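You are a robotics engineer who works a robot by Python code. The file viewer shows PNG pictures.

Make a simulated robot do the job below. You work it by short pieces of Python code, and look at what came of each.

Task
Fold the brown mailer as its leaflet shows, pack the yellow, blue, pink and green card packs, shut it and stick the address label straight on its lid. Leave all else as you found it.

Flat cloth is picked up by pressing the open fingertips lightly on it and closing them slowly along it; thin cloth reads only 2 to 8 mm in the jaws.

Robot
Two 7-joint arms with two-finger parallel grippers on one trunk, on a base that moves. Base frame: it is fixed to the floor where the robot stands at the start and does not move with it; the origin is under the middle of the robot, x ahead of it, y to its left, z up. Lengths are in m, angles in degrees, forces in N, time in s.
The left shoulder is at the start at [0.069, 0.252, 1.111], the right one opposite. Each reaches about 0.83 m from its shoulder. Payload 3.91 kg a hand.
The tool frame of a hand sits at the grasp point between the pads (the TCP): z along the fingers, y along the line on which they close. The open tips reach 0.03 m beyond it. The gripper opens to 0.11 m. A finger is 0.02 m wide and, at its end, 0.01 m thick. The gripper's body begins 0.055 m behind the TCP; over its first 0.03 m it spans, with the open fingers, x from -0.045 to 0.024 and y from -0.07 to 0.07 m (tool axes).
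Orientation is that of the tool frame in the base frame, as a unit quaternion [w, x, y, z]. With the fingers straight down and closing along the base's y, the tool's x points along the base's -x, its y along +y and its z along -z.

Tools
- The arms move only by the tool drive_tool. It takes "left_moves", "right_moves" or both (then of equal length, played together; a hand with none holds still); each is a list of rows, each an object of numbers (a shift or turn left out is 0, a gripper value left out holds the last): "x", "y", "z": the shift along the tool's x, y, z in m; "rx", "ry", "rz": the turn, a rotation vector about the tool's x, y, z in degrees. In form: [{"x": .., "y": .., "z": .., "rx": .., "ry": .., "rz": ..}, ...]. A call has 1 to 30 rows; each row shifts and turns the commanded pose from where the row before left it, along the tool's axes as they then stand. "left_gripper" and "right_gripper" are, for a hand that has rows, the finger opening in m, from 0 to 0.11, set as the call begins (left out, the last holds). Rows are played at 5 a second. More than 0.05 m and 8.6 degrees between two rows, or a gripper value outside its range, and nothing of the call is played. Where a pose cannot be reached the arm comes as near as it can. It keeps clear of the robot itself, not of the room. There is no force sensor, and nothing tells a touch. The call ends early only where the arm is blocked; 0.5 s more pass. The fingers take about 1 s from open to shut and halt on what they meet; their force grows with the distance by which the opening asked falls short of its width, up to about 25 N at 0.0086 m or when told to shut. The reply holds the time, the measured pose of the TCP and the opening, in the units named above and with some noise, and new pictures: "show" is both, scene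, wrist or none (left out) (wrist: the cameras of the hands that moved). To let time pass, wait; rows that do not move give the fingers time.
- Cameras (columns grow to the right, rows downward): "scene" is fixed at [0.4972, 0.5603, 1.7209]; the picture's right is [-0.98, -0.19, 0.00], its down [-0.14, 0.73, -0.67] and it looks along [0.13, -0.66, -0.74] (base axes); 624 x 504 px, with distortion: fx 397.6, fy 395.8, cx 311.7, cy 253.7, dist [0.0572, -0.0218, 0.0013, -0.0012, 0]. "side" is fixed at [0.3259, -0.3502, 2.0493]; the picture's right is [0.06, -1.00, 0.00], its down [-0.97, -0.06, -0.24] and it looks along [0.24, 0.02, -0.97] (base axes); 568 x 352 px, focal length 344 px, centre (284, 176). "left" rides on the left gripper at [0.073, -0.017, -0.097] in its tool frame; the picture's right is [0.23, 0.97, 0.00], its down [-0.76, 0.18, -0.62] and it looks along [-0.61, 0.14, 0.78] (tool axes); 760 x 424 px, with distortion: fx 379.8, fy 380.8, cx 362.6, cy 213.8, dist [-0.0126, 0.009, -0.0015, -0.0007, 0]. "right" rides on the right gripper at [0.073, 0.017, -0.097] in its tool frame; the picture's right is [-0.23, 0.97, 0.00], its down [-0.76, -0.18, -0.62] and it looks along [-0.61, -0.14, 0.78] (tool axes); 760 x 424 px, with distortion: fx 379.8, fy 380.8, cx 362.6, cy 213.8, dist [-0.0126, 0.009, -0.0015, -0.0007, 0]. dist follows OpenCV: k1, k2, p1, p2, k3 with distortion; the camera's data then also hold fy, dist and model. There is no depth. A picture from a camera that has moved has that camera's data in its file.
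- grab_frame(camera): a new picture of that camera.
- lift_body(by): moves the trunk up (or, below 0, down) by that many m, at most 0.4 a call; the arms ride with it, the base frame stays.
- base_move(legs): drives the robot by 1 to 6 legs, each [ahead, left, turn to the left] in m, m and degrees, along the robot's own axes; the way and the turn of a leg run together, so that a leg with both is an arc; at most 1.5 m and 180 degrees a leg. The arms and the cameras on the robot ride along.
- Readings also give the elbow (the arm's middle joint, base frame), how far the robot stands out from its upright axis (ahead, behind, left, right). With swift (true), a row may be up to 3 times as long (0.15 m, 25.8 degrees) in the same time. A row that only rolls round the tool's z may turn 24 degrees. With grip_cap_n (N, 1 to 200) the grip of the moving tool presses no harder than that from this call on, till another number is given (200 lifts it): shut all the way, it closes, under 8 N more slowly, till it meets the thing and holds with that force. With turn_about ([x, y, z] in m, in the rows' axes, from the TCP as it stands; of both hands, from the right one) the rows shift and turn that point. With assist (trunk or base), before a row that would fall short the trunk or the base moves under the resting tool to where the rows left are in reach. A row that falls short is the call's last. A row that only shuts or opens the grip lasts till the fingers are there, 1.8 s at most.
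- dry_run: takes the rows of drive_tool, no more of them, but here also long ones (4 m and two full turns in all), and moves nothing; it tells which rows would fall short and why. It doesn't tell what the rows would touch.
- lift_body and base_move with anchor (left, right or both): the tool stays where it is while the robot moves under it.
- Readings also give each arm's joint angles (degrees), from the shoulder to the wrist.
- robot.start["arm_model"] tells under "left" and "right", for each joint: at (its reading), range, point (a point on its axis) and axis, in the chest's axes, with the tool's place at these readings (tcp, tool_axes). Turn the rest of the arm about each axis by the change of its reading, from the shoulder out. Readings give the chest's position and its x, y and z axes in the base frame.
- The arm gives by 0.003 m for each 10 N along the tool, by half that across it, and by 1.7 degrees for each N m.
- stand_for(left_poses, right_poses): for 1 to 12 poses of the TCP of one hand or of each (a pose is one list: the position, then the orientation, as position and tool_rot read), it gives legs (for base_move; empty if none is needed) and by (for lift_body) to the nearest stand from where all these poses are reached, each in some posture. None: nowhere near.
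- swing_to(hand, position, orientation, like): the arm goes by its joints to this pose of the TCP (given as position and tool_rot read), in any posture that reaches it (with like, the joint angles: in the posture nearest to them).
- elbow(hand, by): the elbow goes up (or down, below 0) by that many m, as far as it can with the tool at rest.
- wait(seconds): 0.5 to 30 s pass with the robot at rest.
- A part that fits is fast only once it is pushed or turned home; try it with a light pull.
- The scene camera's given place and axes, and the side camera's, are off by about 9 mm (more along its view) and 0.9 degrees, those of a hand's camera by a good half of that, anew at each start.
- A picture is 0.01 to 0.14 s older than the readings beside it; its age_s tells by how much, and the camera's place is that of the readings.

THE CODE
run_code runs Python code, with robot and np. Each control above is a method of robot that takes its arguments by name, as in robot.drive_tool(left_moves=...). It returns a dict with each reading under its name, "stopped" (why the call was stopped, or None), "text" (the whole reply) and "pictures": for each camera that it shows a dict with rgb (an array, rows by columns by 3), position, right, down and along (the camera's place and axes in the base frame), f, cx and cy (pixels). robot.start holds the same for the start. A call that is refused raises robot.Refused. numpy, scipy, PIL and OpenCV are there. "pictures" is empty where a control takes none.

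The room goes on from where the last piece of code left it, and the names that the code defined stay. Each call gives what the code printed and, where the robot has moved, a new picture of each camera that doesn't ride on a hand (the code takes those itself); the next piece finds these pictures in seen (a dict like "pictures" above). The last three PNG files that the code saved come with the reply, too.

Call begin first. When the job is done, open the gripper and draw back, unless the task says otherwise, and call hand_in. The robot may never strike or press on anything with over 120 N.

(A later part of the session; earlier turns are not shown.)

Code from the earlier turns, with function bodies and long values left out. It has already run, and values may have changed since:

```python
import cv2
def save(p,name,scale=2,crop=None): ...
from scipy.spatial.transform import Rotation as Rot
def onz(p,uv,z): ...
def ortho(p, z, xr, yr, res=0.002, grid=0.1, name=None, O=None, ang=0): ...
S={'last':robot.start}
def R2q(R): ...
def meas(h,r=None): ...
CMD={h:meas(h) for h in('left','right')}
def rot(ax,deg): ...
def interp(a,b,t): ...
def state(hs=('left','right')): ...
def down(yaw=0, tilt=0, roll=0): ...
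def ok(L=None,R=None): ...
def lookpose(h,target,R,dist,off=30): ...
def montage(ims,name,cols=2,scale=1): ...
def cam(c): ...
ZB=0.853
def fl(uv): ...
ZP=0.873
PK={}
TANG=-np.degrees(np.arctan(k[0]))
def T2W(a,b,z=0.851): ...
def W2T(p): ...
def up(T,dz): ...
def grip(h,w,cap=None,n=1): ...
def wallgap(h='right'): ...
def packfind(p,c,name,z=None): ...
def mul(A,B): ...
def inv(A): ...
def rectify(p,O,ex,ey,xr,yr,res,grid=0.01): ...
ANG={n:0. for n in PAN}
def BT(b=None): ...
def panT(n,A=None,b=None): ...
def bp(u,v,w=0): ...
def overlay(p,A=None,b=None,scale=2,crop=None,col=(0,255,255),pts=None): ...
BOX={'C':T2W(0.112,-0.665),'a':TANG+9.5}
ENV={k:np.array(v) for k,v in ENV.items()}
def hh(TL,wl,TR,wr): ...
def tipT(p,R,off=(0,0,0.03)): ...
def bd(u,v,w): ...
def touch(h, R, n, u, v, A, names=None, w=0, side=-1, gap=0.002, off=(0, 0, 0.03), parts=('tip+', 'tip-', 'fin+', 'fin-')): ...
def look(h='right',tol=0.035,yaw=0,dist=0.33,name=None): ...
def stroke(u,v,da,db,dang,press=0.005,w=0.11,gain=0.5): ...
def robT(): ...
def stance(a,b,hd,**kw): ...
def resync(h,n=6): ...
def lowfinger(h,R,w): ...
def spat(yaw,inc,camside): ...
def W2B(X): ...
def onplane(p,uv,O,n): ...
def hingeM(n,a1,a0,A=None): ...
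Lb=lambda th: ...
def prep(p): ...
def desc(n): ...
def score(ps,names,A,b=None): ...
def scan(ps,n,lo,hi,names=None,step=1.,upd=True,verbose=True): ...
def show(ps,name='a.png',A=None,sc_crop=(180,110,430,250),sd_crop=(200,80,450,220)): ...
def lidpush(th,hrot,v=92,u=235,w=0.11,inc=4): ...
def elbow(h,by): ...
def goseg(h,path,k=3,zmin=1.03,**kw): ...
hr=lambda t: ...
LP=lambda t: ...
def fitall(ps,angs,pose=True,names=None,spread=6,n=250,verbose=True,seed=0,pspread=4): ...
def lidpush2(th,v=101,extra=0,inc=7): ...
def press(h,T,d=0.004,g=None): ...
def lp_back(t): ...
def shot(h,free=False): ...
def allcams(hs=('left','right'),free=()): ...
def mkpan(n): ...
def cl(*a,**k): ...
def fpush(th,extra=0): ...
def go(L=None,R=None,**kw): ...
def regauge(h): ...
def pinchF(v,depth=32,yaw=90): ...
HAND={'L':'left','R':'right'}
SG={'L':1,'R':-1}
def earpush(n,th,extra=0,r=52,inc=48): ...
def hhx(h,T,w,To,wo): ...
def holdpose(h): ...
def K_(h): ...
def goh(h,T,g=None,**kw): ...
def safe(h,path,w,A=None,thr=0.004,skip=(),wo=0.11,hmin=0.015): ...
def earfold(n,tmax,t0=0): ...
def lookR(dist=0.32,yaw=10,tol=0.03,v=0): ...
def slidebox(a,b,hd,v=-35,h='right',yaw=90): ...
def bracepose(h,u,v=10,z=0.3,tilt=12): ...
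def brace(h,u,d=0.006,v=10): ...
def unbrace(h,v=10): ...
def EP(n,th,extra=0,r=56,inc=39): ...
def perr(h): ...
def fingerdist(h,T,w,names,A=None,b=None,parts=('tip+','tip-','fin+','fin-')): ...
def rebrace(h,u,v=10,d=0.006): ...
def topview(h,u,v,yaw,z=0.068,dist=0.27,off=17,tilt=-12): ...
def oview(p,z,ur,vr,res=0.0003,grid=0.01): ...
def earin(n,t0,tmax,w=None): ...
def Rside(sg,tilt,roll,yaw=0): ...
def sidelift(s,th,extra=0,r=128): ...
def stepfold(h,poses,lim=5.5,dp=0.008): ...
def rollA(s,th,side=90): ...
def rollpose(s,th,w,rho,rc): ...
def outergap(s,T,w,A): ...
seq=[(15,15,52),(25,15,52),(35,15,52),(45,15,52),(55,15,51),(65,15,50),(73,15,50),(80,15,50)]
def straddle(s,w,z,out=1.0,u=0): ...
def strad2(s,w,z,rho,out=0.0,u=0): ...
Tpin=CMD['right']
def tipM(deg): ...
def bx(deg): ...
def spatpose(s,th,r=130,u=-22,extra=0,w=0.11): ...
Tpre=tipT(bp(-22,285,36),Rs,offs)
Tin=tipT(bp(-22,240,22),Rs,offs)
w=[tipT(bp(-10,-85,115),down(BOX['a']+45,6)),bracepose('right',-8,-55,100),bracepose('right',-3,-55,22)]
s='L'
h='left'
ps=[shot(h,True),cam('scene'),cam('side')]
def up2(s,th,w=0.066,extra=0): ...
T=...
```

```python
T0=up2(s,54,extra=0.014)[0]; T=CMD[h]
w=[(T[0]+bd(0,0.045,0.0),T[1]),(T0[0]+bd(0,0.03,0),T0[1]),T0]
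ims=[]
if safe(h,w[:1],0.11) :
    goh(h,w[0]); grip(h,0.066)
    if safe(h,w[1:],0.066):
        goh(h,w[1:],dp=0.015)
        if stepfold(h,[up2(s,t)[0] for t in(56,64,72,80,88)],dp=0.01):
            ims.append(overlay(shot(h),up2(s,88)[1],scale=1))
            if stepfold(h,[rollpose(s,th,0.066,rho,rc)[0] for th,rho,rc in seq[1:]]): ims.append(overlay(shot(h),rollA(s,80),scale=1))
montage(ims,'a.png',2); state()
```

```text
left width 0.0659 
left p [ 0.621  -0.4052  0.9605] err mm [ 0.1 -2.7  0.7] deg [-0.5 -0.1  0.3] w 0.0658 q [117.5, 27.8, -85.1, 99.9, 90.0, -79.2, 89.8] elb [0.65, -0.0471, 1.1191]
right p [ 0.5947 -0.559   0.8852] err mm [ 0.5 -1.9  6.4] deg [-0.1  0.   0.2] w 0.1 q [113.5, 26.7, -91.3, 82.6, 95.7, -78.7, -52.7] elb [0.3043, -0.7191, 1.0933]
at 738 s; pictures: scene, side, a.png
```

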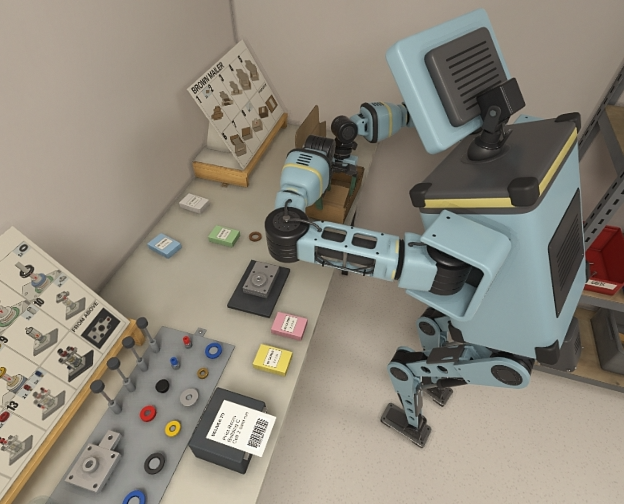

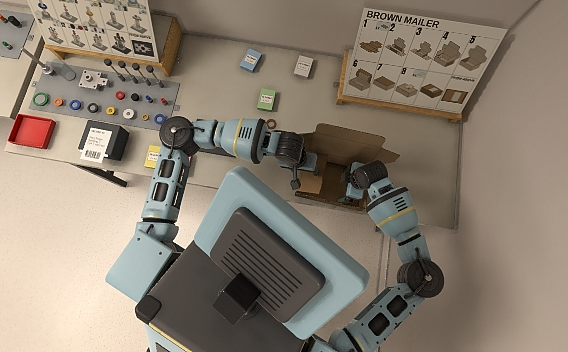

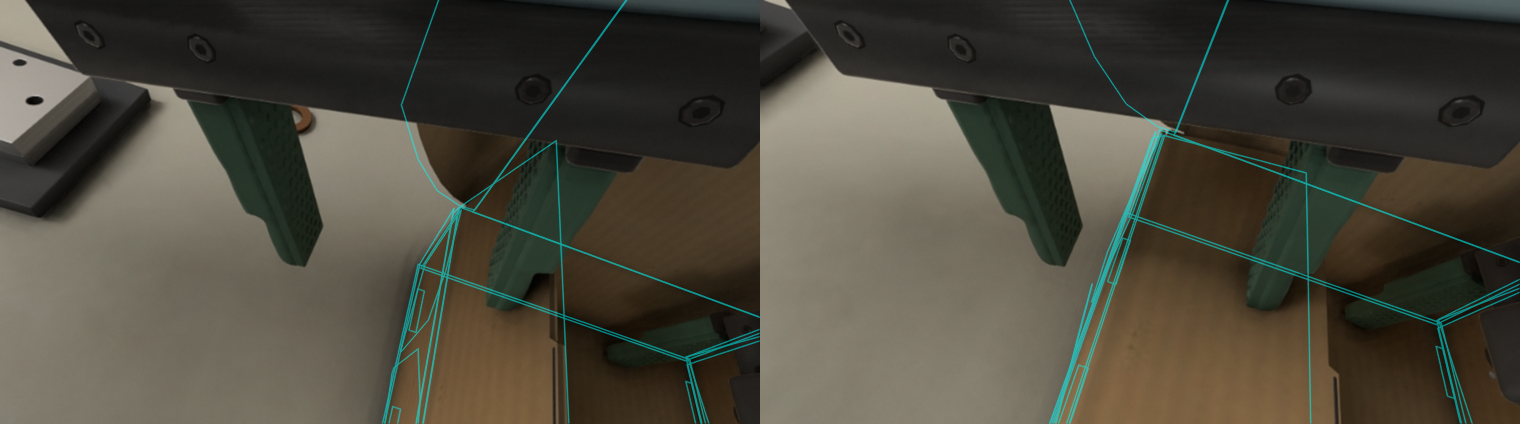

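```python
p=shot(h); E=[W2B(onz(p,fl(uv),ZB+0.073)) for uv in[(300,420),(352,278),(403,138)]]; print(np.round(E,1))
dv=np.clip(np.mean([e[1] for e in E])-117.5,-4,2); print(dv); BOX['C']=BOX['C']+bd(0,dv/1000,0)
ims=[]
good=stepfold(h,[rollpose(s,th,0.066,rho,rc)[0] for th,rho,rc in[(90,14,51),(100,12,53),(110,10,57)]],dp=0.006)
if good:
    ims.append(overlay(shot(h),rollA(s,110),scale=1))
    grip(h,0.060); good=stepfold(h,[rollpose(s,120,0.06,6,58)[0]],dp=0.005)
if good:
    for w,z,o in[(0.052,38,1),(0.044,29,1),(0.036,24,1),(0.028,20,0.5)]:
        T=CMD[h]; Tn=straddle(s,w,z,o)
        good=stepfold(h,[(np.r_[Tn[0][:2],T[0][2]],Tn[1])],dp=0.004); ww=grip(h,w); good=good and stepfold(h,[Tn],dp=0.004)
        if not good or ww>w+0.003: break
    ims.append(overlay(shot(h),rollA(s,160),scale=1))
montage(ims,'a.png',2); state((h,))
```

```text
[[-57.  112.6  73. ]
 [ -8.6 111.5  73. ]
 [ 72.5 109.8  73. ]]
-4.0
left width 0.062 
left width 0.0529 
left width 0.0445 
left width 0.0367 
left width 0.0285 
left p [ 0.6199 -0.4095  0.9024] err mm [-0.  -1.1 -0.6] deg [-0.2 -0.1  0.2] w 0.0281 q [117.4, 18.3, -92.7, 90.5, 88.8, -86.8, 89.8] elb [0.6402, -0.1007, 1.1098]
at 754 s; pictures: scene, side, a.png
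```

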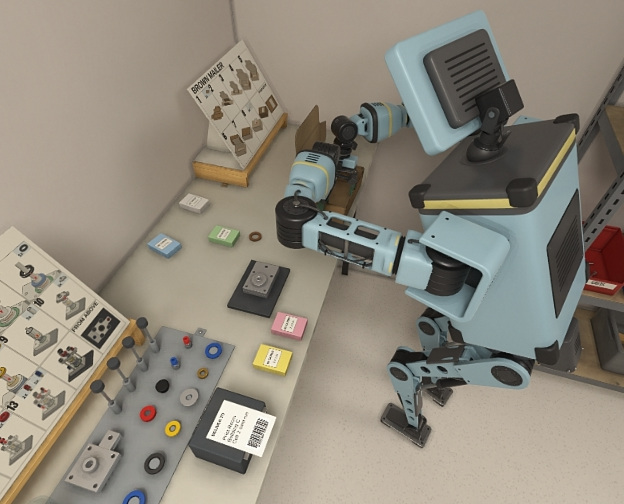

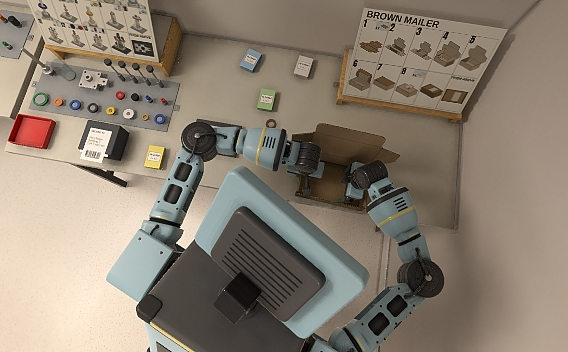

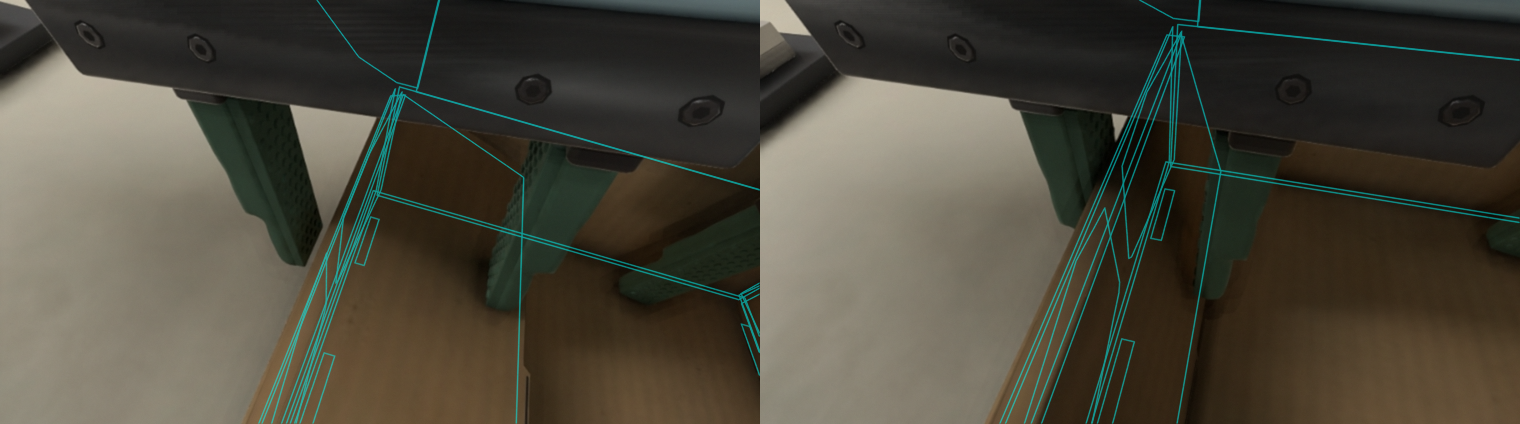

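```python
goh('right',up(CMD['right'],0.0035),dp=0.002)
goh(h,strad2(s,0.022,20,0,0.0),dp=0.002); ww=grip(h,0.021,n=2); ww=grip(h,0.0,cap=200,n=3); ims=[]
for rho in (0,2.5,5,7.5):
    if ww<0.0125: break
    goh(h,strad2(s,ww+0.001,20,rho,0.0),dp=0.002,da=1); S['last']=robot.wait(seconds=0.5); ww=S['last'][h+'_width']; print(rho,ww,np.round((meas(h)[0]-CMD[h][0])*1000,1),np.round(np.degrees(Rot.from_matrix(meas(h)[1]@CMD[h][1].T).as_rotvec()),1))
if ww<0.014:
    goh('right',up(CMD['right'],0.008),dp=0.003)
    goh(h,strad2(s,0.010,20,0,-2.0),dp=0.002,da=1); S['last']=robot.wait(seconds=1); state((h,))
    goh(h,strad2(s,0.010,17.5,0,-2.0),dp=0.001); S['last']=robot.wait(seconds=0.5); ims=[shot(h)['rgb'][::-1,::-1][:,100:600]]
    for w in(0.014,0.022,0.036): grip(h,w,n=2)
ims.append(shot(h)['rgb'][::-1,::-1][:,100:600]); montage(ims,'a.png',2)
```

```text
left width 0.0259 
left width 0.023 
0 0.0227 [ 0.2 -0.6 -0.9] [-0.6  0.2  0. ]
2.5 0.0186 [ 1.3  1.2 -0.6] [ 0.3 -0.2 -0.1]
5 0.0138 [ 1.1  1.9 -1. ] [-0.1 -0.2  0. ]
7.5 0.0131 [ 0.2 -0.6 -0.7] [ 1.8 -0.6 -0.1]
left p [ 0.6214 -0.403   0.9032] err mm [ 0.4 -1.   0.2] deg [ 0.1 -0.1  0.2] w 0.0088 q [117.3, 19.4, -93.0, 91.6, 88.8, -86.7, 89.9] elb [0.6416, -0.0972, 1.1098]
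left width 0.014 
left width 0.0218 
left width 0.0359
at 773 s; pictures: scene, side, a.png
```

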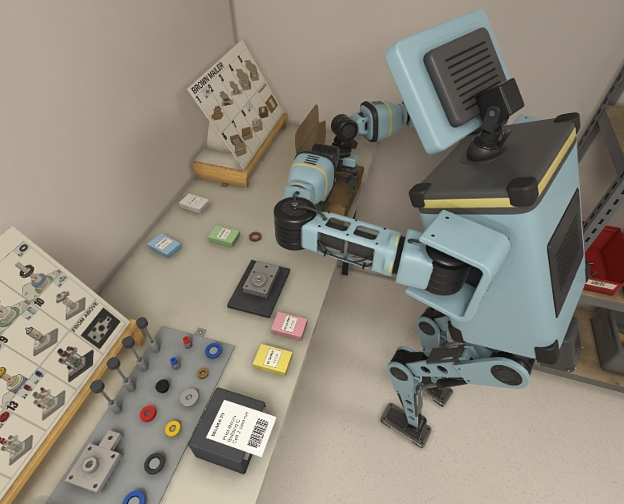

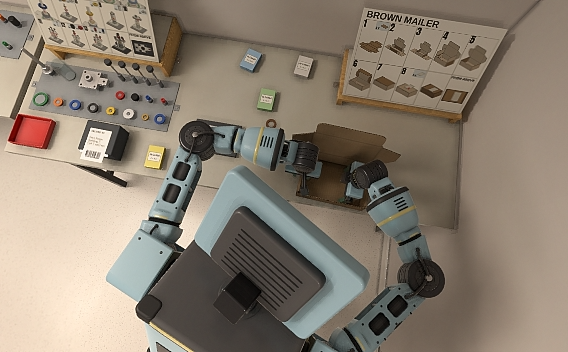

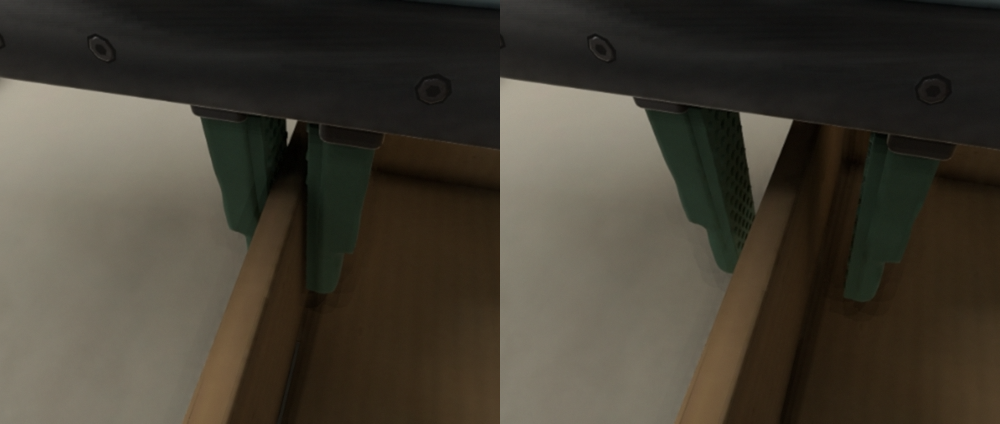

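```python
ANG.update(sideL=90,spL=90,inL=90,eBL=90,eFL=90)
goh('left',up(CMD['left'],0.09),dp=0.015); goh('left',(T2W(0.04,-0.17,1.07),down(TANG-50,20)))
goh('right',bracepose('right',-3,-55,22),0.085,dp=0.006); goh('right',bracepose('right',-8,-55,105),dp=0.015)
T=lookpose('right',bp(-10,0,40),down(BOX['a']+10,-8),0.30,off=22)
if safe('right',[T],0.11): goh('right',T,0.11)
regauge('right'); regauge('left')
p=shot('right',True); print(W2B(p['position']))
montage([p['rgb'][::-1,::-1],rectify(p,bp(0,0,73.5),bd(0,-1,0),bd(-1,0,0),(-0.15,0.15),(-0.1,0.1),0.0004,0.02)],'a.png',2)
```

```text
regauge right 25 [-0.5 -0.7 -0.1] [0.02 0.1  0.11]
regauge left 25 [-0.1 -0.9 -0.8] [-0.2  -0.1   0.15]
[-89.6333  20.6393 330.0352]
at 782 s; pictures: scene, side, a.png
```

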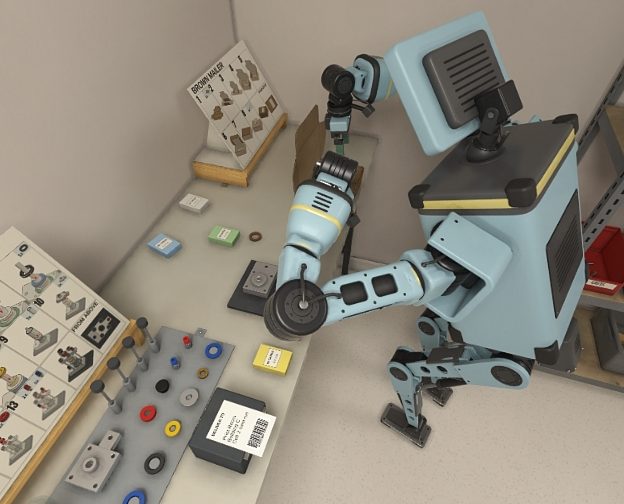

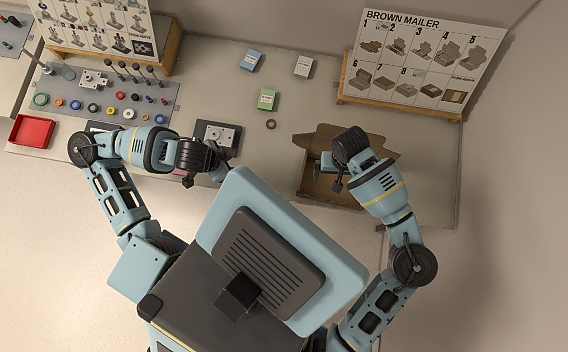

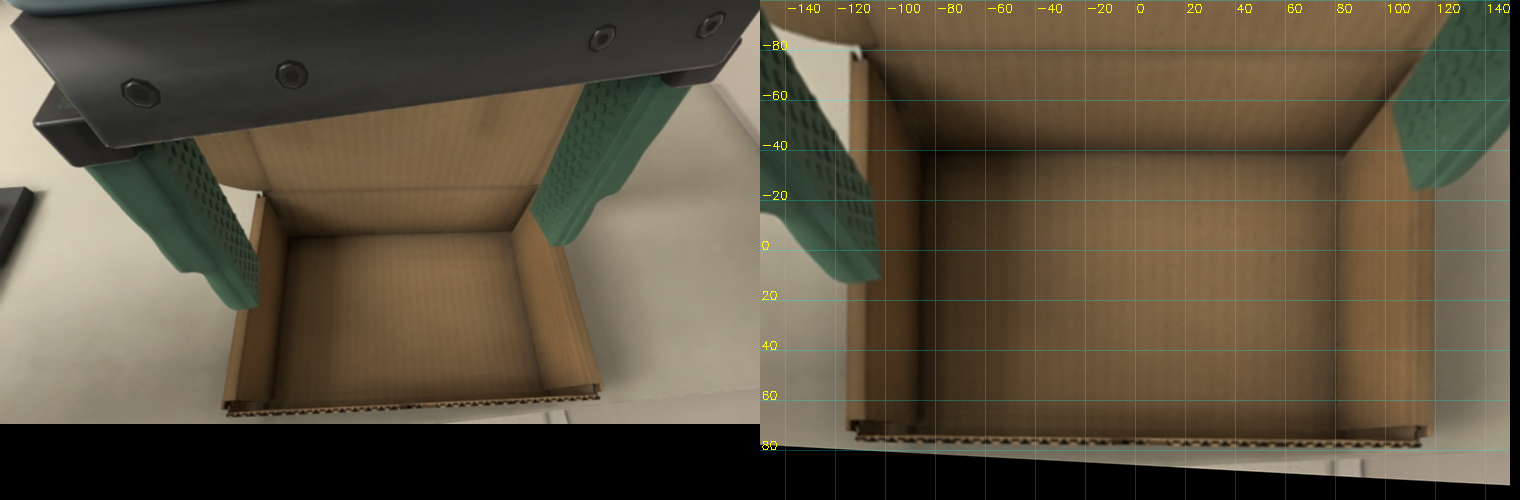

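```python
BOX['C']=bp(3,-2.3); BOX['a']+=-0.4; ANG.update(front=86,back=87.5,lid=0)
def slidebox2(a,b,hd,h='right',u=-15):
    sg=-1 if h=='right' else 1
    Tg=tipT(bp(u,sg*112.4,35),Rside(sg,0,0))
    if not safe(h,[up(Tg,0.07),Tg],0.04): return False
    goh(h,up(Tg,0.07),0.04); goh(h,Tg,dp=0.012); w=grip(h,0.0,cap=14,n=2)
    rel=mul(inv(BT()),CMD[h]); tgt={'C':T2W(a,b),'a':TANG+hd}
    path=[mul(BT({'C':BOX['C']+(tgt['C']-BOX['C'])*f,'a':BOX['a']+(tgt['a']-BOX['a'])*f}),rel) for f in(0.25,0.5,0.75,1)]
    good=0.006<w<0.015 and ok(**{K_(h):path})
    if good: goh(h,path,dp=0.008,da=2); BOX.update(tgt)
    grip(h,0.035); goh(h,up(CMD[h],0.07),dp=0.015); return good
def rimview(h='right',name='a.png',z=73.5):
    T=lookpose(h,bp(-15,0,40),down(BOX['a']+(10 if h=='right' else -10),-6),0.30,off=22)
    if safe(h,[T],0.11): goh(h,T,0.11)
    p=shot(h,True); im=rectify(p,bp(0,0,z),bd(0,-1,0),bd(-1,0,0),(-0.15,0.15),(-0.1,0.1),0.0004,0.02)
    montage([p['rgb'][::-1,::-1],im],name,2); return p
slidebox2(0.115,-0.44,-15); p=rimview()
```

```text
right width 0.0091 
right width 0.0351
at 795 s; pictures: scene, side, a.png
```

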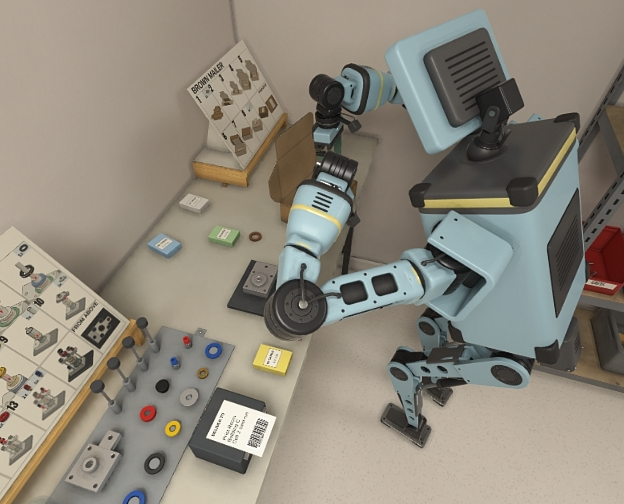

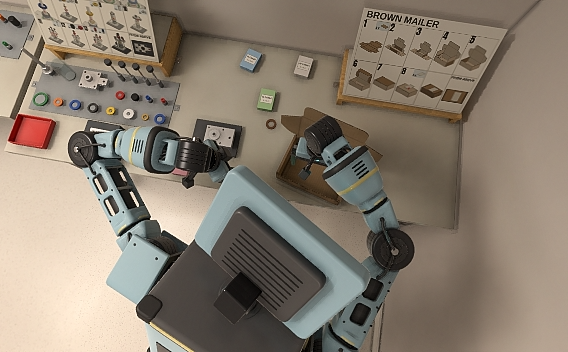

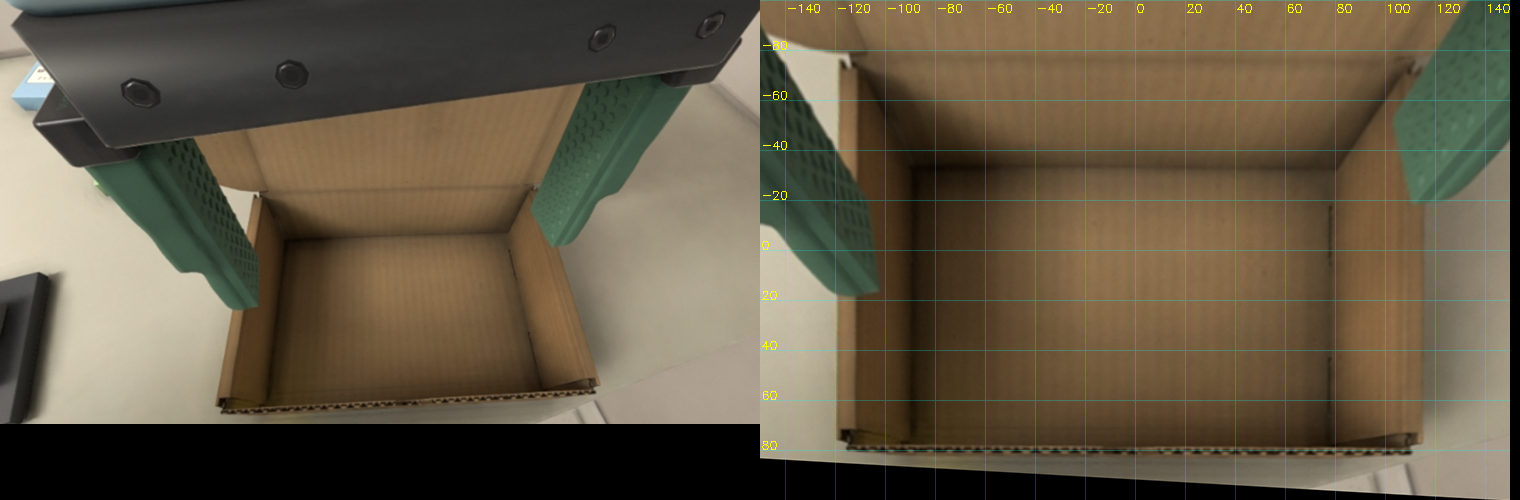

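```python
BOX['C']=bp(-0.5,2); BOX['a']+=-0.4; ZT=0.850
goh('right',(T2W(0.0,-0.68,1.05),down(TANG-10,5))); print(wallgap())
def packT(c,a,zb,tilt):
    return tipT([c[0],c[1],zb+0.005],down(a,tilt),(0.0105,0,0.03)) if False else ((np.array([c[0],c[1],zb+0.005+0.0105*np.sin(np.radians(tilt))])-down(a,tilt)[:,2]*0.03),down(a,tilt))
def fetch(name,tilt=18,via=None):
    c,a=PK[name]; T=packT(c,a,ZT,tilt); pre=(T[0]-T[1][:,2]*0.035+[0,0,0.02],T[1])
    w=(via or [])+[up(pre,0.04),pre]
    if not (safe('left',w,0.08) and ok(L=w+[T])): return None
    goh('left',w,0.08); b,im=packfind(shot('left',True),c,name); print(name,b and (np.round(b[0]-c,4),round(b[1]-a,1),b[2:]))
    if b is None or np.linalg.norm(b[0]-c)>0.012: save(im,'b.png',1); return None
    T=packT(b[0],b[1],ZT,tilt); goh('left',[(T[0]+[0,0,0.025],T[1]),T],dp=0.012); w=grip('left',0.0,cap=12,n=2)
    if not 0.05<w<0.058: return None
    goh('left',up(T,0.05),dp=0.015); return tilt
def stow(name,tilt,v,level,via=None,u=10):
    c=bp(u,v); T=packT(c,BOX['a'],ZB+0.0008+level*0.0232,tilt)
    hi=(T[0]+bd(-0.008,0,0.105-level*0.023),T[1]); w=(via or [])+[hi,T]
    if not safe('left',w,0.062): return False
    goh('left',w[:-1]); goh('left',up(T,0.012),dp=0.015); goh('left',T,dp=0.003,quiet=False); grip('left',0.063,n=2); goh('left',hi,dp=0.015); return True
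t=fetch('yellow',18,[(T2W(0.06,0.0,1.0),down(TANG-15,15))])
if t:
    stow('yellow',t,-37,0,[(T2W(0.03,-0.1,0.99),down(TANG-10,18)),(T2W(0.07,-0.3,1.0),down(TANG-15,18))])
    save(overlay(shot('left',True),scale=1),'a.png',1)
```

```text
0.132
yellow None
at 800 s; pictures: scene, side, b.png
```

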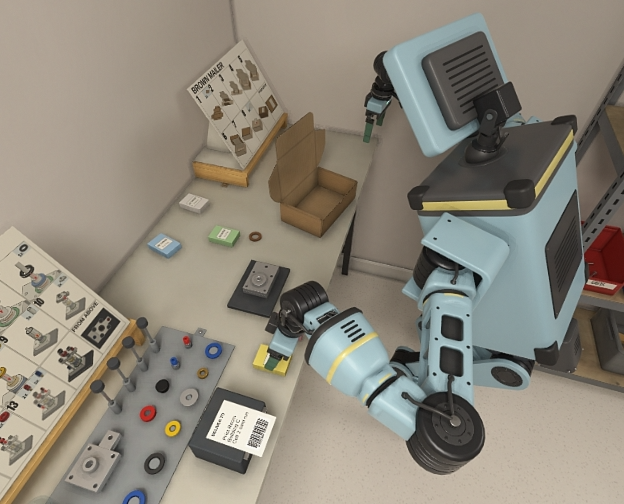

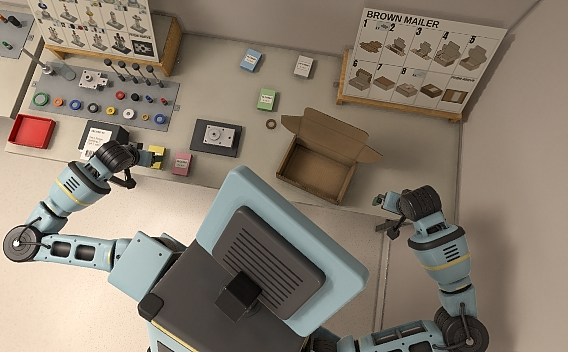

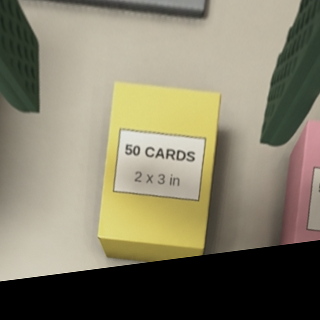

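```python
def packfind(p,c,name,z=None):
    z=z or ZP; res=0.0005; a=PK[name][1]
    im=ortho(p,z,(c[0]-0.08,c[0]+0.08),(c[1]-0.08,c[1]+0.08),res,grid=0)
    f=cv2.GaussianBlur(im,(5,5),0).astype(float); f=f/np.maximum(f.sum(2,keepdims=True),1)
    pts=[rot([0,0,1],a)@[sx*0.028,y,0] for sx in(1,-1) for y in(-0.012,0,0.012)]
    ref=np.median([f[int(160-q[0]/res),int(160-q[1]/res)] for q in pts],0); cen=np.median(f[140:180,130:190].reshape(-1,3),0)
    m=(np.linalg.norm(f-ref,axis=2)<np.linalg.norm(f-cen,axis=2)).astype(np.uint8); m=cv2.morphologyEx(m,cv2.MORPH_CLOSE,np.ones((3,3)))
    n,lab,st,ce=cv2.connectedComponentsWithStats(1-m,connectivity=4); best=None
    for i in range(1,n):
        if 3500<st[i,4]<8000:
            (cx,cy),(w,h),an=cv2.minAreaRect(np.argwhere(lab==i)[:,::-1].astype(np.float32))
            if w<h: w,h,an=h,w,an-90
            an=(an+90)%180-90
            if 0.039<w*res<0.05 and 0.027<h*res<0.037: best=(np.array([c[0]+0.08-cy*res,c[1]+0.08-cx*res,z]),-an,round(w*res,4),round(h*res,4))
    return best,im
t=fetch('yellow',18)
if t:
    stow('yellow',t,-37,0,[(T2W(0.03,-0.1,0.99),down(TANG-10,18)),(T2W(0.07,-0.3,1.0),down(TANG-15,18))])
    save(overlay(shot('left',True),scale=1),'a.png',1)
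```

```text
yellow (array([-0.0013,  0.001 ,  0.    ]), np.float64(0.5), (0.0432, 0.0315))
left width 0.0546 
left hand would fall short: row 2, 3, 4, 5 (row 2: joint 4 at its end (1 is at the shoulder); short by 0.05 m and 2.0 degrees; another posture of the arm reaches the last pose; with assist the robot looks for a place from which the rows are in reach)
at 807 s; pictures: scene, side, a.png
```

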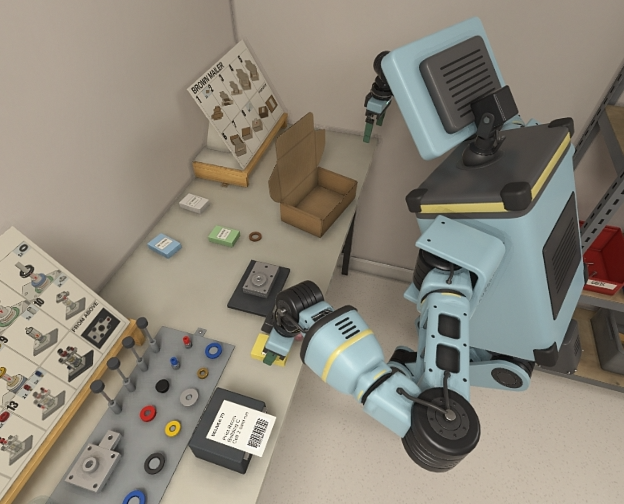

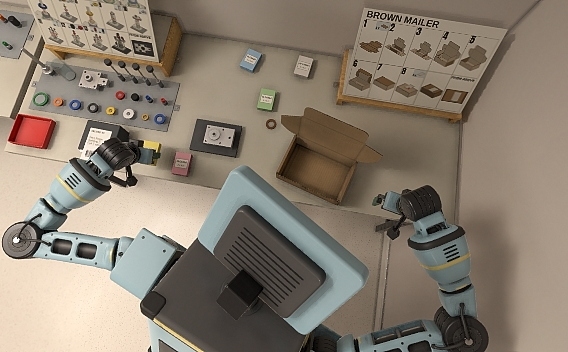

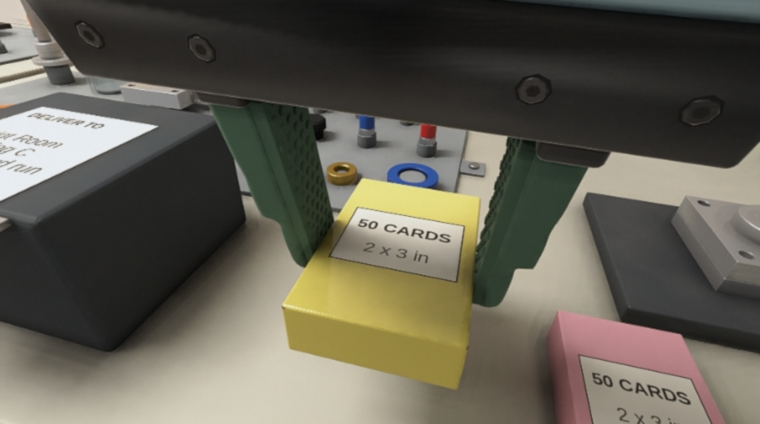

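```python
state()
print(BOX,ANG,PK)
```

```text
left p [0.6435 0.1235 0.9403] err mm [-0.6  0.1  3.5] deg [ 0.3  0.1 -0.1] w 0.0546 q [117.2, 119.0, -85.1, 133.7, 82.0, -77.1, 36.5] elb [0.3419, 0.3101, 1.111]
right p [ 0.493  -0.675   1.0505] err mm [-1.2  0.2  0.5] deg [-0.1  0.4  0.1] w 0.11 q [136.2, 47.2, -89.2, 99.5, 100.0, -97.6, 42.6] elb [0.1988, -0.7741, 1.1738]
{'C': array([ 0.6371, -0.4485,  0.853 ]), 'a': np.float64(-22.19417838085639)} {'base': 0.0, 'front': 86, 'back': 87.5, 'lid': 0, 'tuck': 0, 'eFL': 90, 'eBL': 90, 'dustL': np.float64(11.452521994454372), 'sideL': 90, 'spL': 90, 'inL': 90, 'eFR': 89, 'eBR': 90, 'dustR': 0.0, 'sideR': 90, 'spR': 90, 'inR': 90} {'yellow': (array([0.6546, 0.1214, 0.873 ]), np.float64(-6.79417838085639)), 'pink': (array([0.6378, 0.0227, 0.873 ]), np.float64(-6.79417838085639)), 'green': (array([ 0.9015, -0.2573,  0.873 ]), np.float64(-8.595035627303767)), 'blue': (array([ 1.0629, -0.1886,  0.873 ]), np.float64(-21.777228288867416)), 'white': (array([ 1.0421, -0.3882,  0.873 ]), np.float64(-14.031372808004122))}
at 807 s; pictures: none, as the robot has not moved
```

```python
p1=cam('side'); p2=cam('scene')
save(p1['rgb'],'a.png',2); save(p2['rgb'],'b.png',2)
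T=CMD['left']; print(W2T(T[0]))
for a_,z_ in [(0.14,1.0),(0.18,1.0),(0.2,1.02)]:
    via=[(T2W(0.12,0.11,0.98),down(-15,18)),(T2W(a_,-0.02,z_),down(-25,18)),(T2W(a_,-0.2,z_),down(-25,18))]
    c=bp(10,-37); Tp=packT(c,BOX['a'],ZB+0.0008,18); hi=(Tp[0]+bd(-0.008,0,0.105),Tp[1])
    print(a_,z_,W2T(hi[0]),safe('left',via+[hi,Tp],0.062))
```

```text
[0.0543 0.1307 0.9368]
0.14 1.0 [ 0.0982 -0.4717  0.9956] True
0.18 1.0 [ 0.0982 -0.4717  0.9956] True
0.2 1.02 [ 0.0982 -0.4717  0.9956] True
at 807 s; pictures: scene, side, a.png, b.png
```

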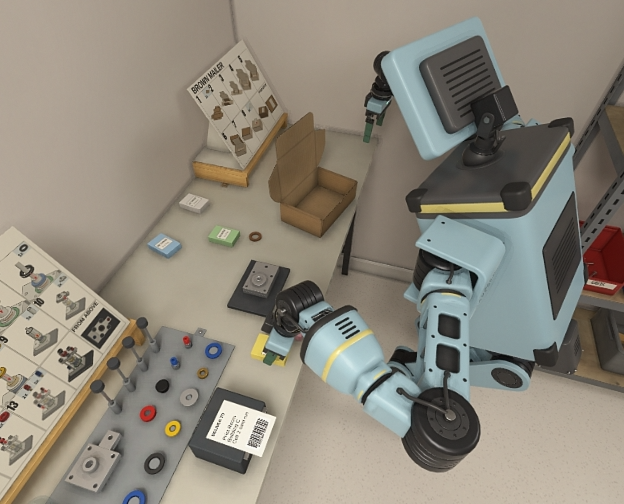

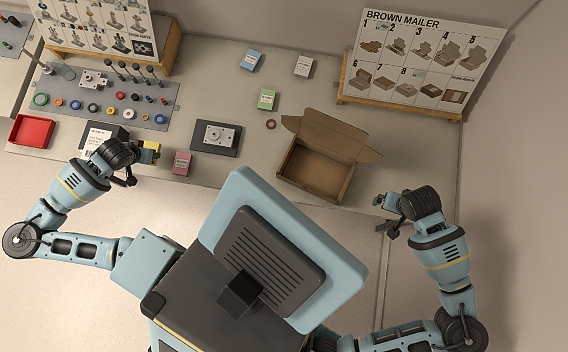

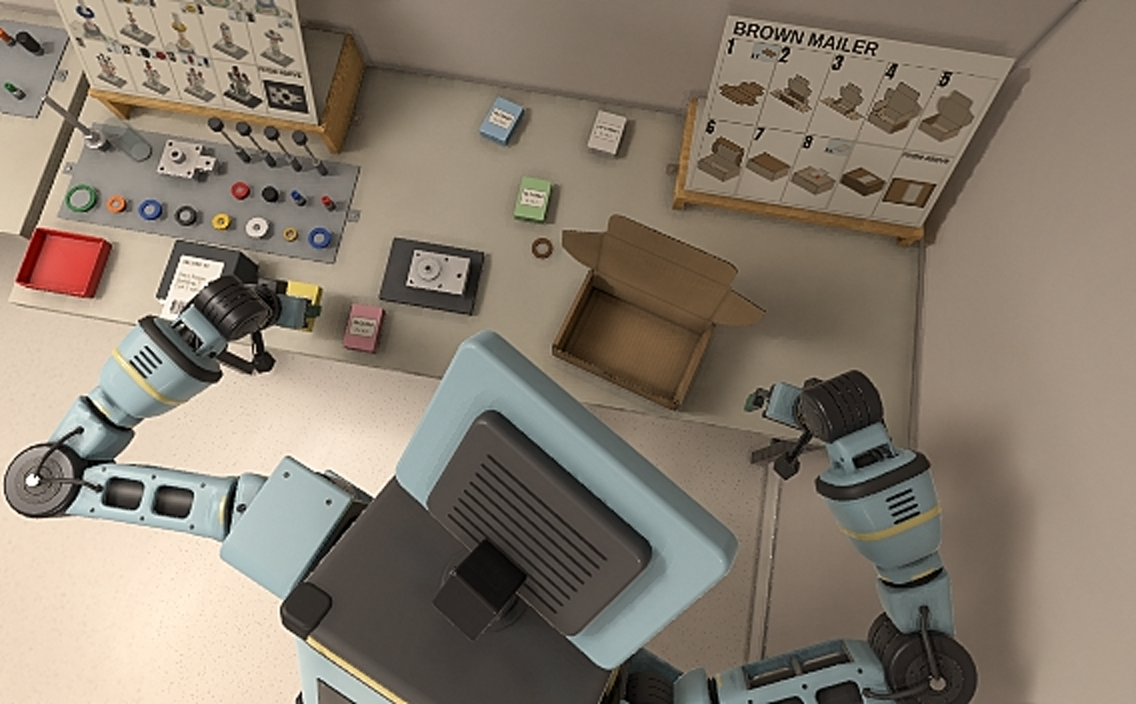

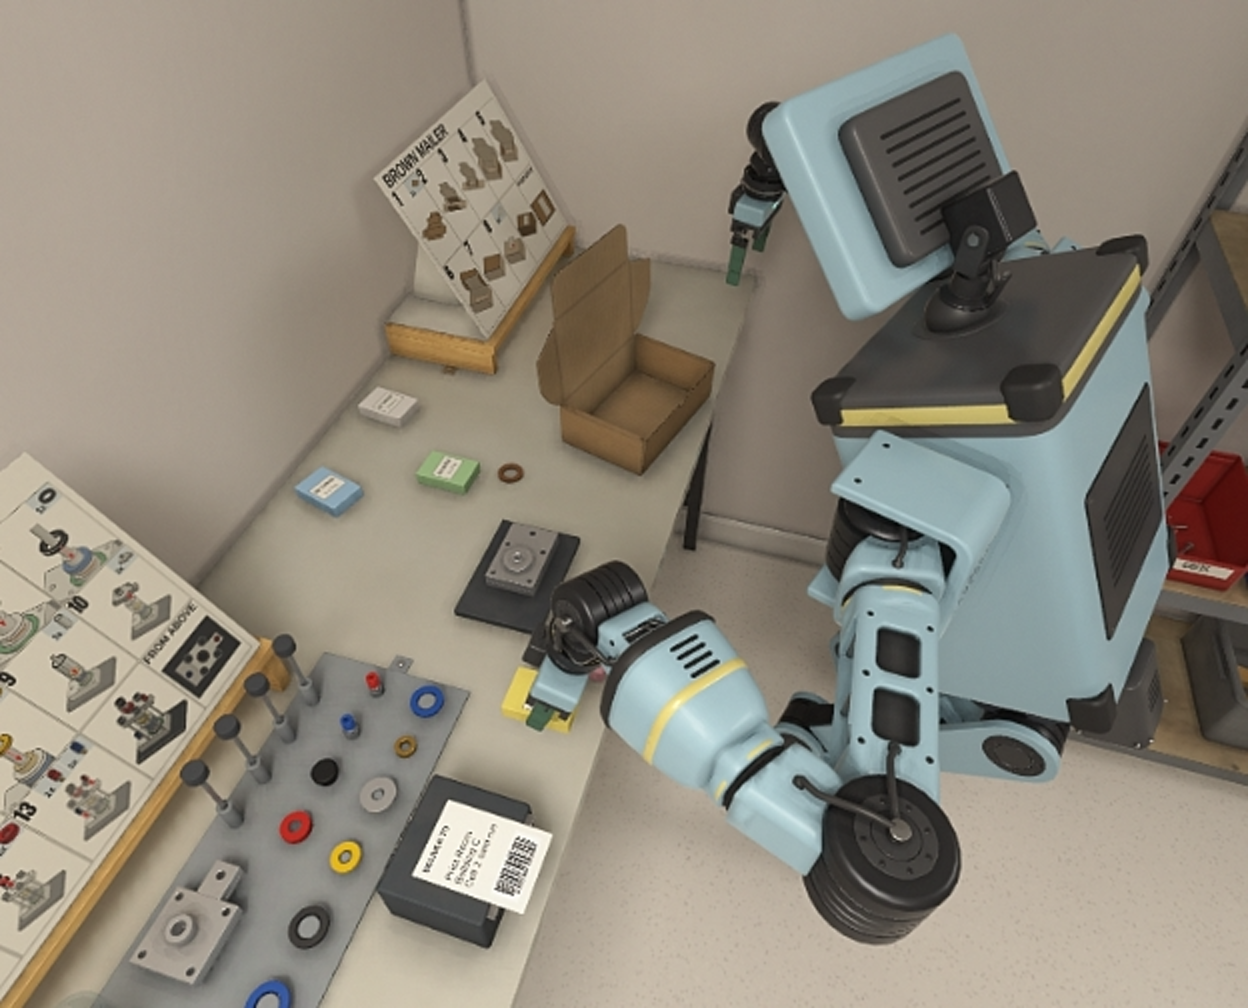

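```python
VIA=[(T2W(0.12,0.11,0.98),down(-15,18)),(T2W(0.14,-0.02,1.0),down(-25,18)),(T2W(0.14,-0.2,1.0),down(-25,18))]
c=bp(10,-37); Tp=packT(c,BOX['a'],ZB+0.0008,18); hi=(Tp[0]+bd(-0.008,0,0.105),Tp[1])
goh('left',VIA+[hi]); state(('left',))
p=shot('left',True); save(overlay(p,scale=1.6),'a.png',1)
save(overlay(cam('side'),scale=4,crop=(240,80,420,230)),'b.png',1)
```

```text
left p [ 0.6154 -0.4795  0.9969] err mm [-1.   0.5  1.3] deg [ 0.1  0.2 -0.3] w 0.0546 q [122.0, 7.9, -82.8, 87.1, 74.9, -95.7, 82.1] elb [0.622, -0.1597, 1.1311]
at 812 s; pictures: scene, side, a.png, b.png
```

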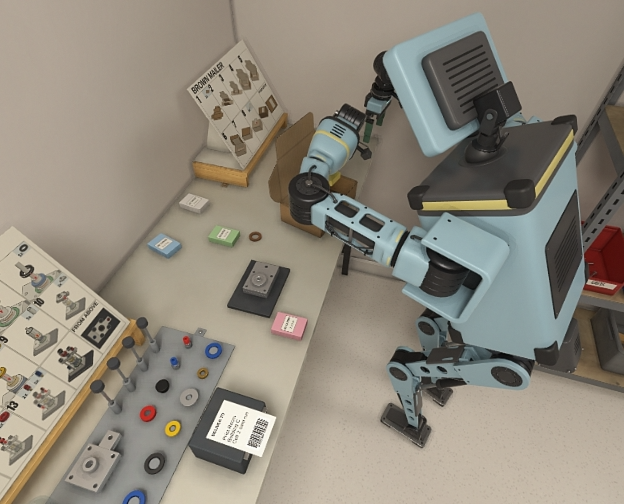

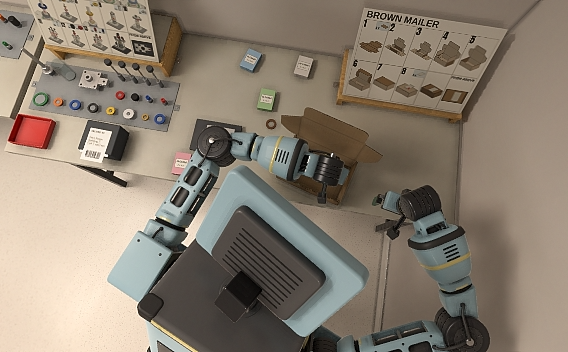

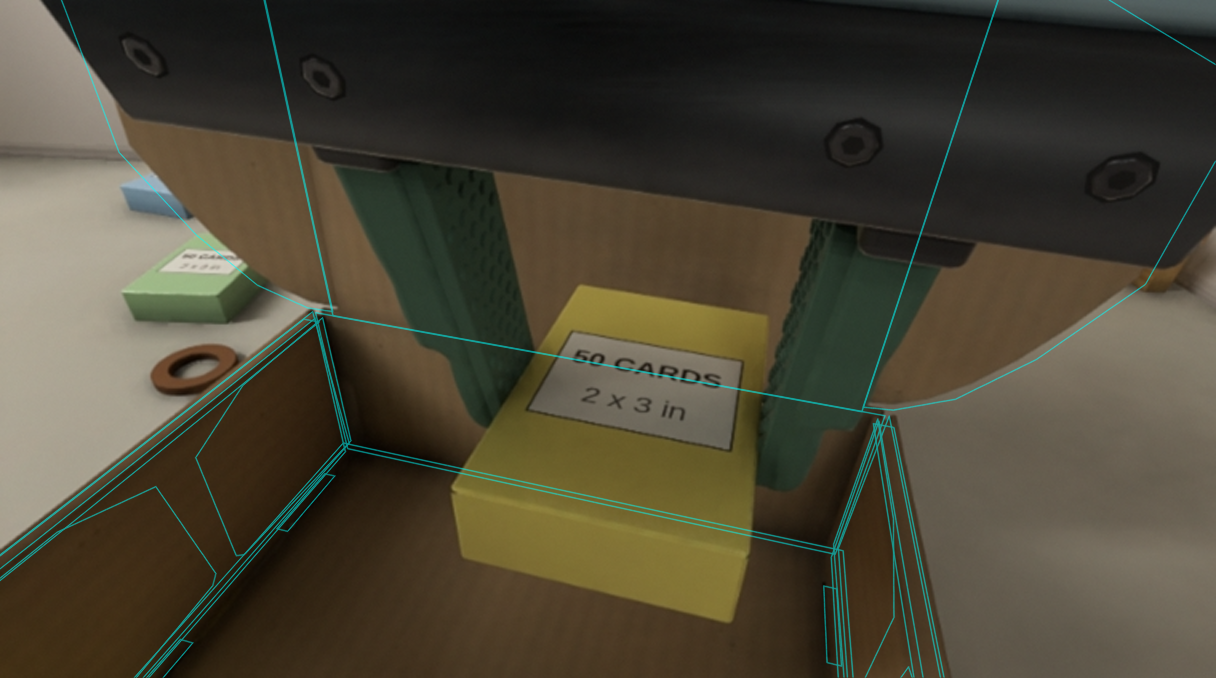

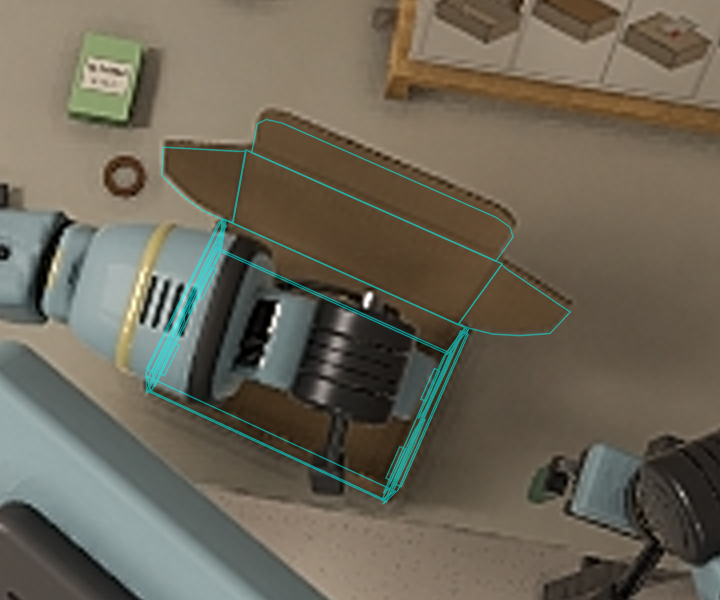

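```python
mid=interp(hi,Tp,0.6)
goh('left',mid,dp=0.015); state(('left',))
ps=cam('side'); 
goh('left',up(Tp,0.012),dp=0.012); goh('left',Tp,dp=0.003); state(('left',))
p=shot('left',True); save(overlay(p,scale=1.3),'a.png',1)
save(overlay(cam('side'),scale=4,crop=(240,80,420,230)),'b.png',1)
```

```text
left p [ 0.6213 -0.4804  0.9324] err mm [ 0.5  1.4 -0.2] deg [0.1 0.2 0.3] w 0.0546 q [116.7, 8.5, -87.3, 87.4, 70.1, -90.4, 83.5] elb [0.623, -0.1551, 1.1035]
left p [ 0.6237 -0.4832  0.8918] err mm [-0.1 -0.2  1.2] deg [0.  0.2 0.1] w 0.0546 q [113.0, 8.2, -89.2, 86.0, 66.5, -87.4, 83.4] elb [0.6213, -0.1622, 1.0797]
at 815 s; pictures: scene, side, a.png, b.png
```

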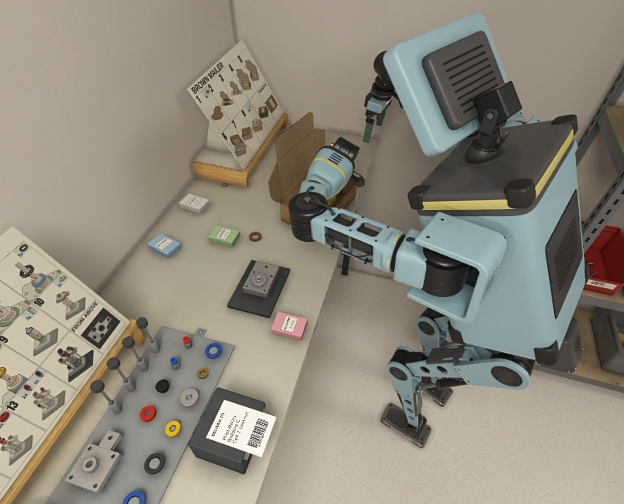

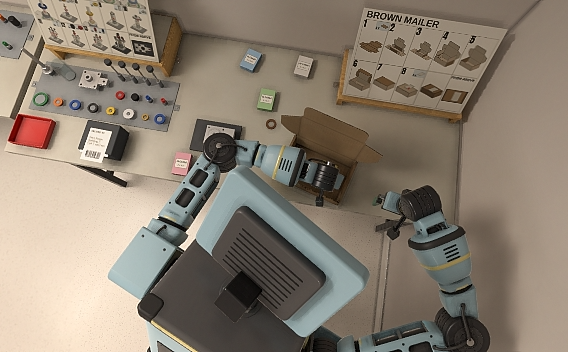

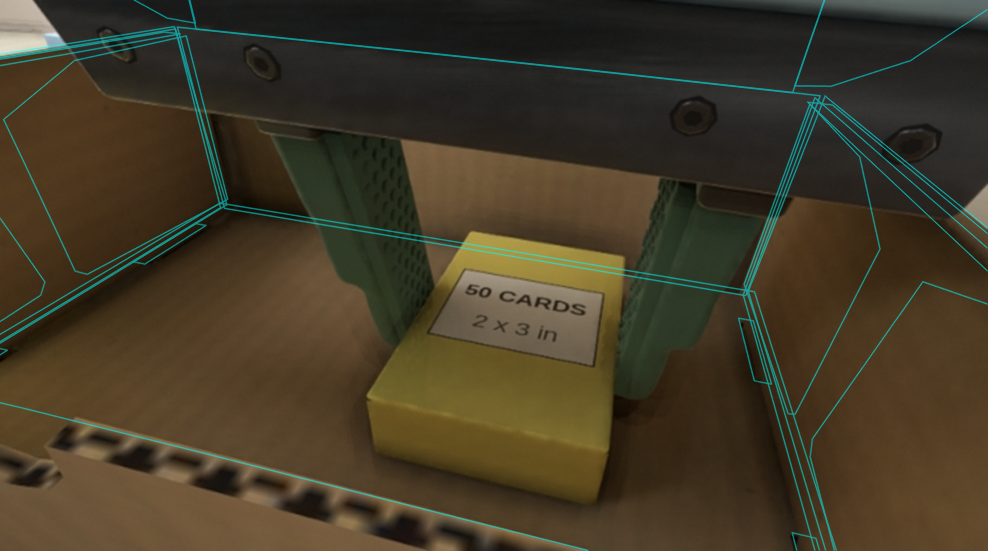

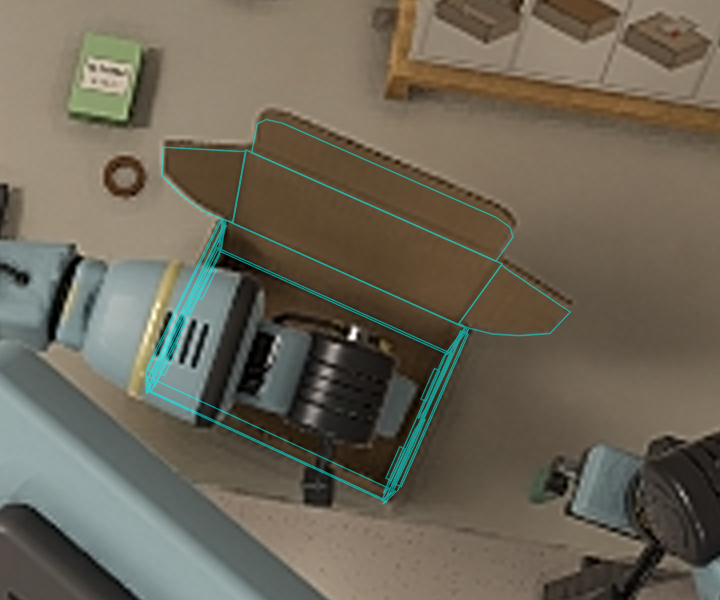

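```python
grip('left',0.063,n=2); goh('left',hi,dp=0.015)
p=shot('left',True); save(overlay(p,scale=1.3),'a.png',1)
print(S['last']['text'])
print(ENV)
c,a=PK['blue']
for tilt in(18,30,40,45):
    T=packT(c,a,ZT,tilt)
    r=robot.stand_for(left_poses=[[float(x) for x in T[0]]+R2q(T[1])]); print(tilt,r['text'][:300])
```

```text
left width 0.0634 
time: 818.3
left_position: [0.6157, -0.4788, 0.9966]
left_tool_rot: [0.153, 0.19, 0.969, -0.029]
left_width: 0.0634
left_joint angles: [122.4, 8.1, -83.4, 87.3, 75.3, -95.3, 82.8]
left_elbow: [0.6221, -0.1553, 1.1369]
right_position: [0.4929, -0.675, 1.0503]
right_tool_rot: [0.04, 0.145, 0.989, -0.008]
right_width: 0.11
right_joint angles: [134.6, 47.3, -89.8, 99.8, 99.3, -96.5, 42.6]
right_elbow: [0.195, -0.7765, 1.1798]
left joints allow a turn about the tool's z of: [250.0, -100.0]
trunk travel left (down, up): [-0.375, 0.139]
robot x, y, heading: [0.1378, -0.2146, -27.1]
stands out: [0.57, 0.299, 0.33, 0.544]
chest position: [0.1864, -0.2377, 1.1234]
chest axes: [[0.7794, -0.4009, -0.4816], [0.4575, 0.8892, 0.0001], [0.4282, -0.2204, 0.8764]]
{'table': array([[ 0.   ,  0.6  ],
       [-0.95 ,  0.7  ],
       [ 0.8  ,  0.851]]), 'wall': array([[-1.  ,  1.  ],
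       [-1.2 , -0.95],
       [ 0.  ,  2.5 ]]), 'stand': array([[ 0.39 ,  0.6  ],
       [-0.95 , -0.475],
       [ 0.851,  0.915]]), 'leaflet': array([[ 0.42,  0.6 ],
       [-0.95, -0.48],
       [ 0.9 ,  1.18]]), 'plate': array([[ 0.12 ,  0.245],
       [-0.15 ,  0.025],
       [ 0.851,  0.865]]), 'housing': array([[ 0.15 ,  0.23 ],
       [-0.13 , -0.02 ],
       [ 0.851,  0.9  ]]), 'washer': array([[ 0.25 ,  0.29 ],
       [-0.27 , -0.23 ],
       [ 0.851,  0.856]]), 'printer': array([[0.04 , 0.17 ],
       [0.25 , 0.39 ],
       [0.851, 0.945]])}
18 legs: [[0.225, 0.0, 0.0]]
by: 0.0
30 legs: [[0.15, 0.075, 0.0]]
by: 0.0
40 legs: [[0.15, 0.0, 0.0]]
by: 0.0
45 legs: [[0.15, 0.0, 0.0]]
by: 0.0
at 818 s; pictures: scene, side, a.png
```

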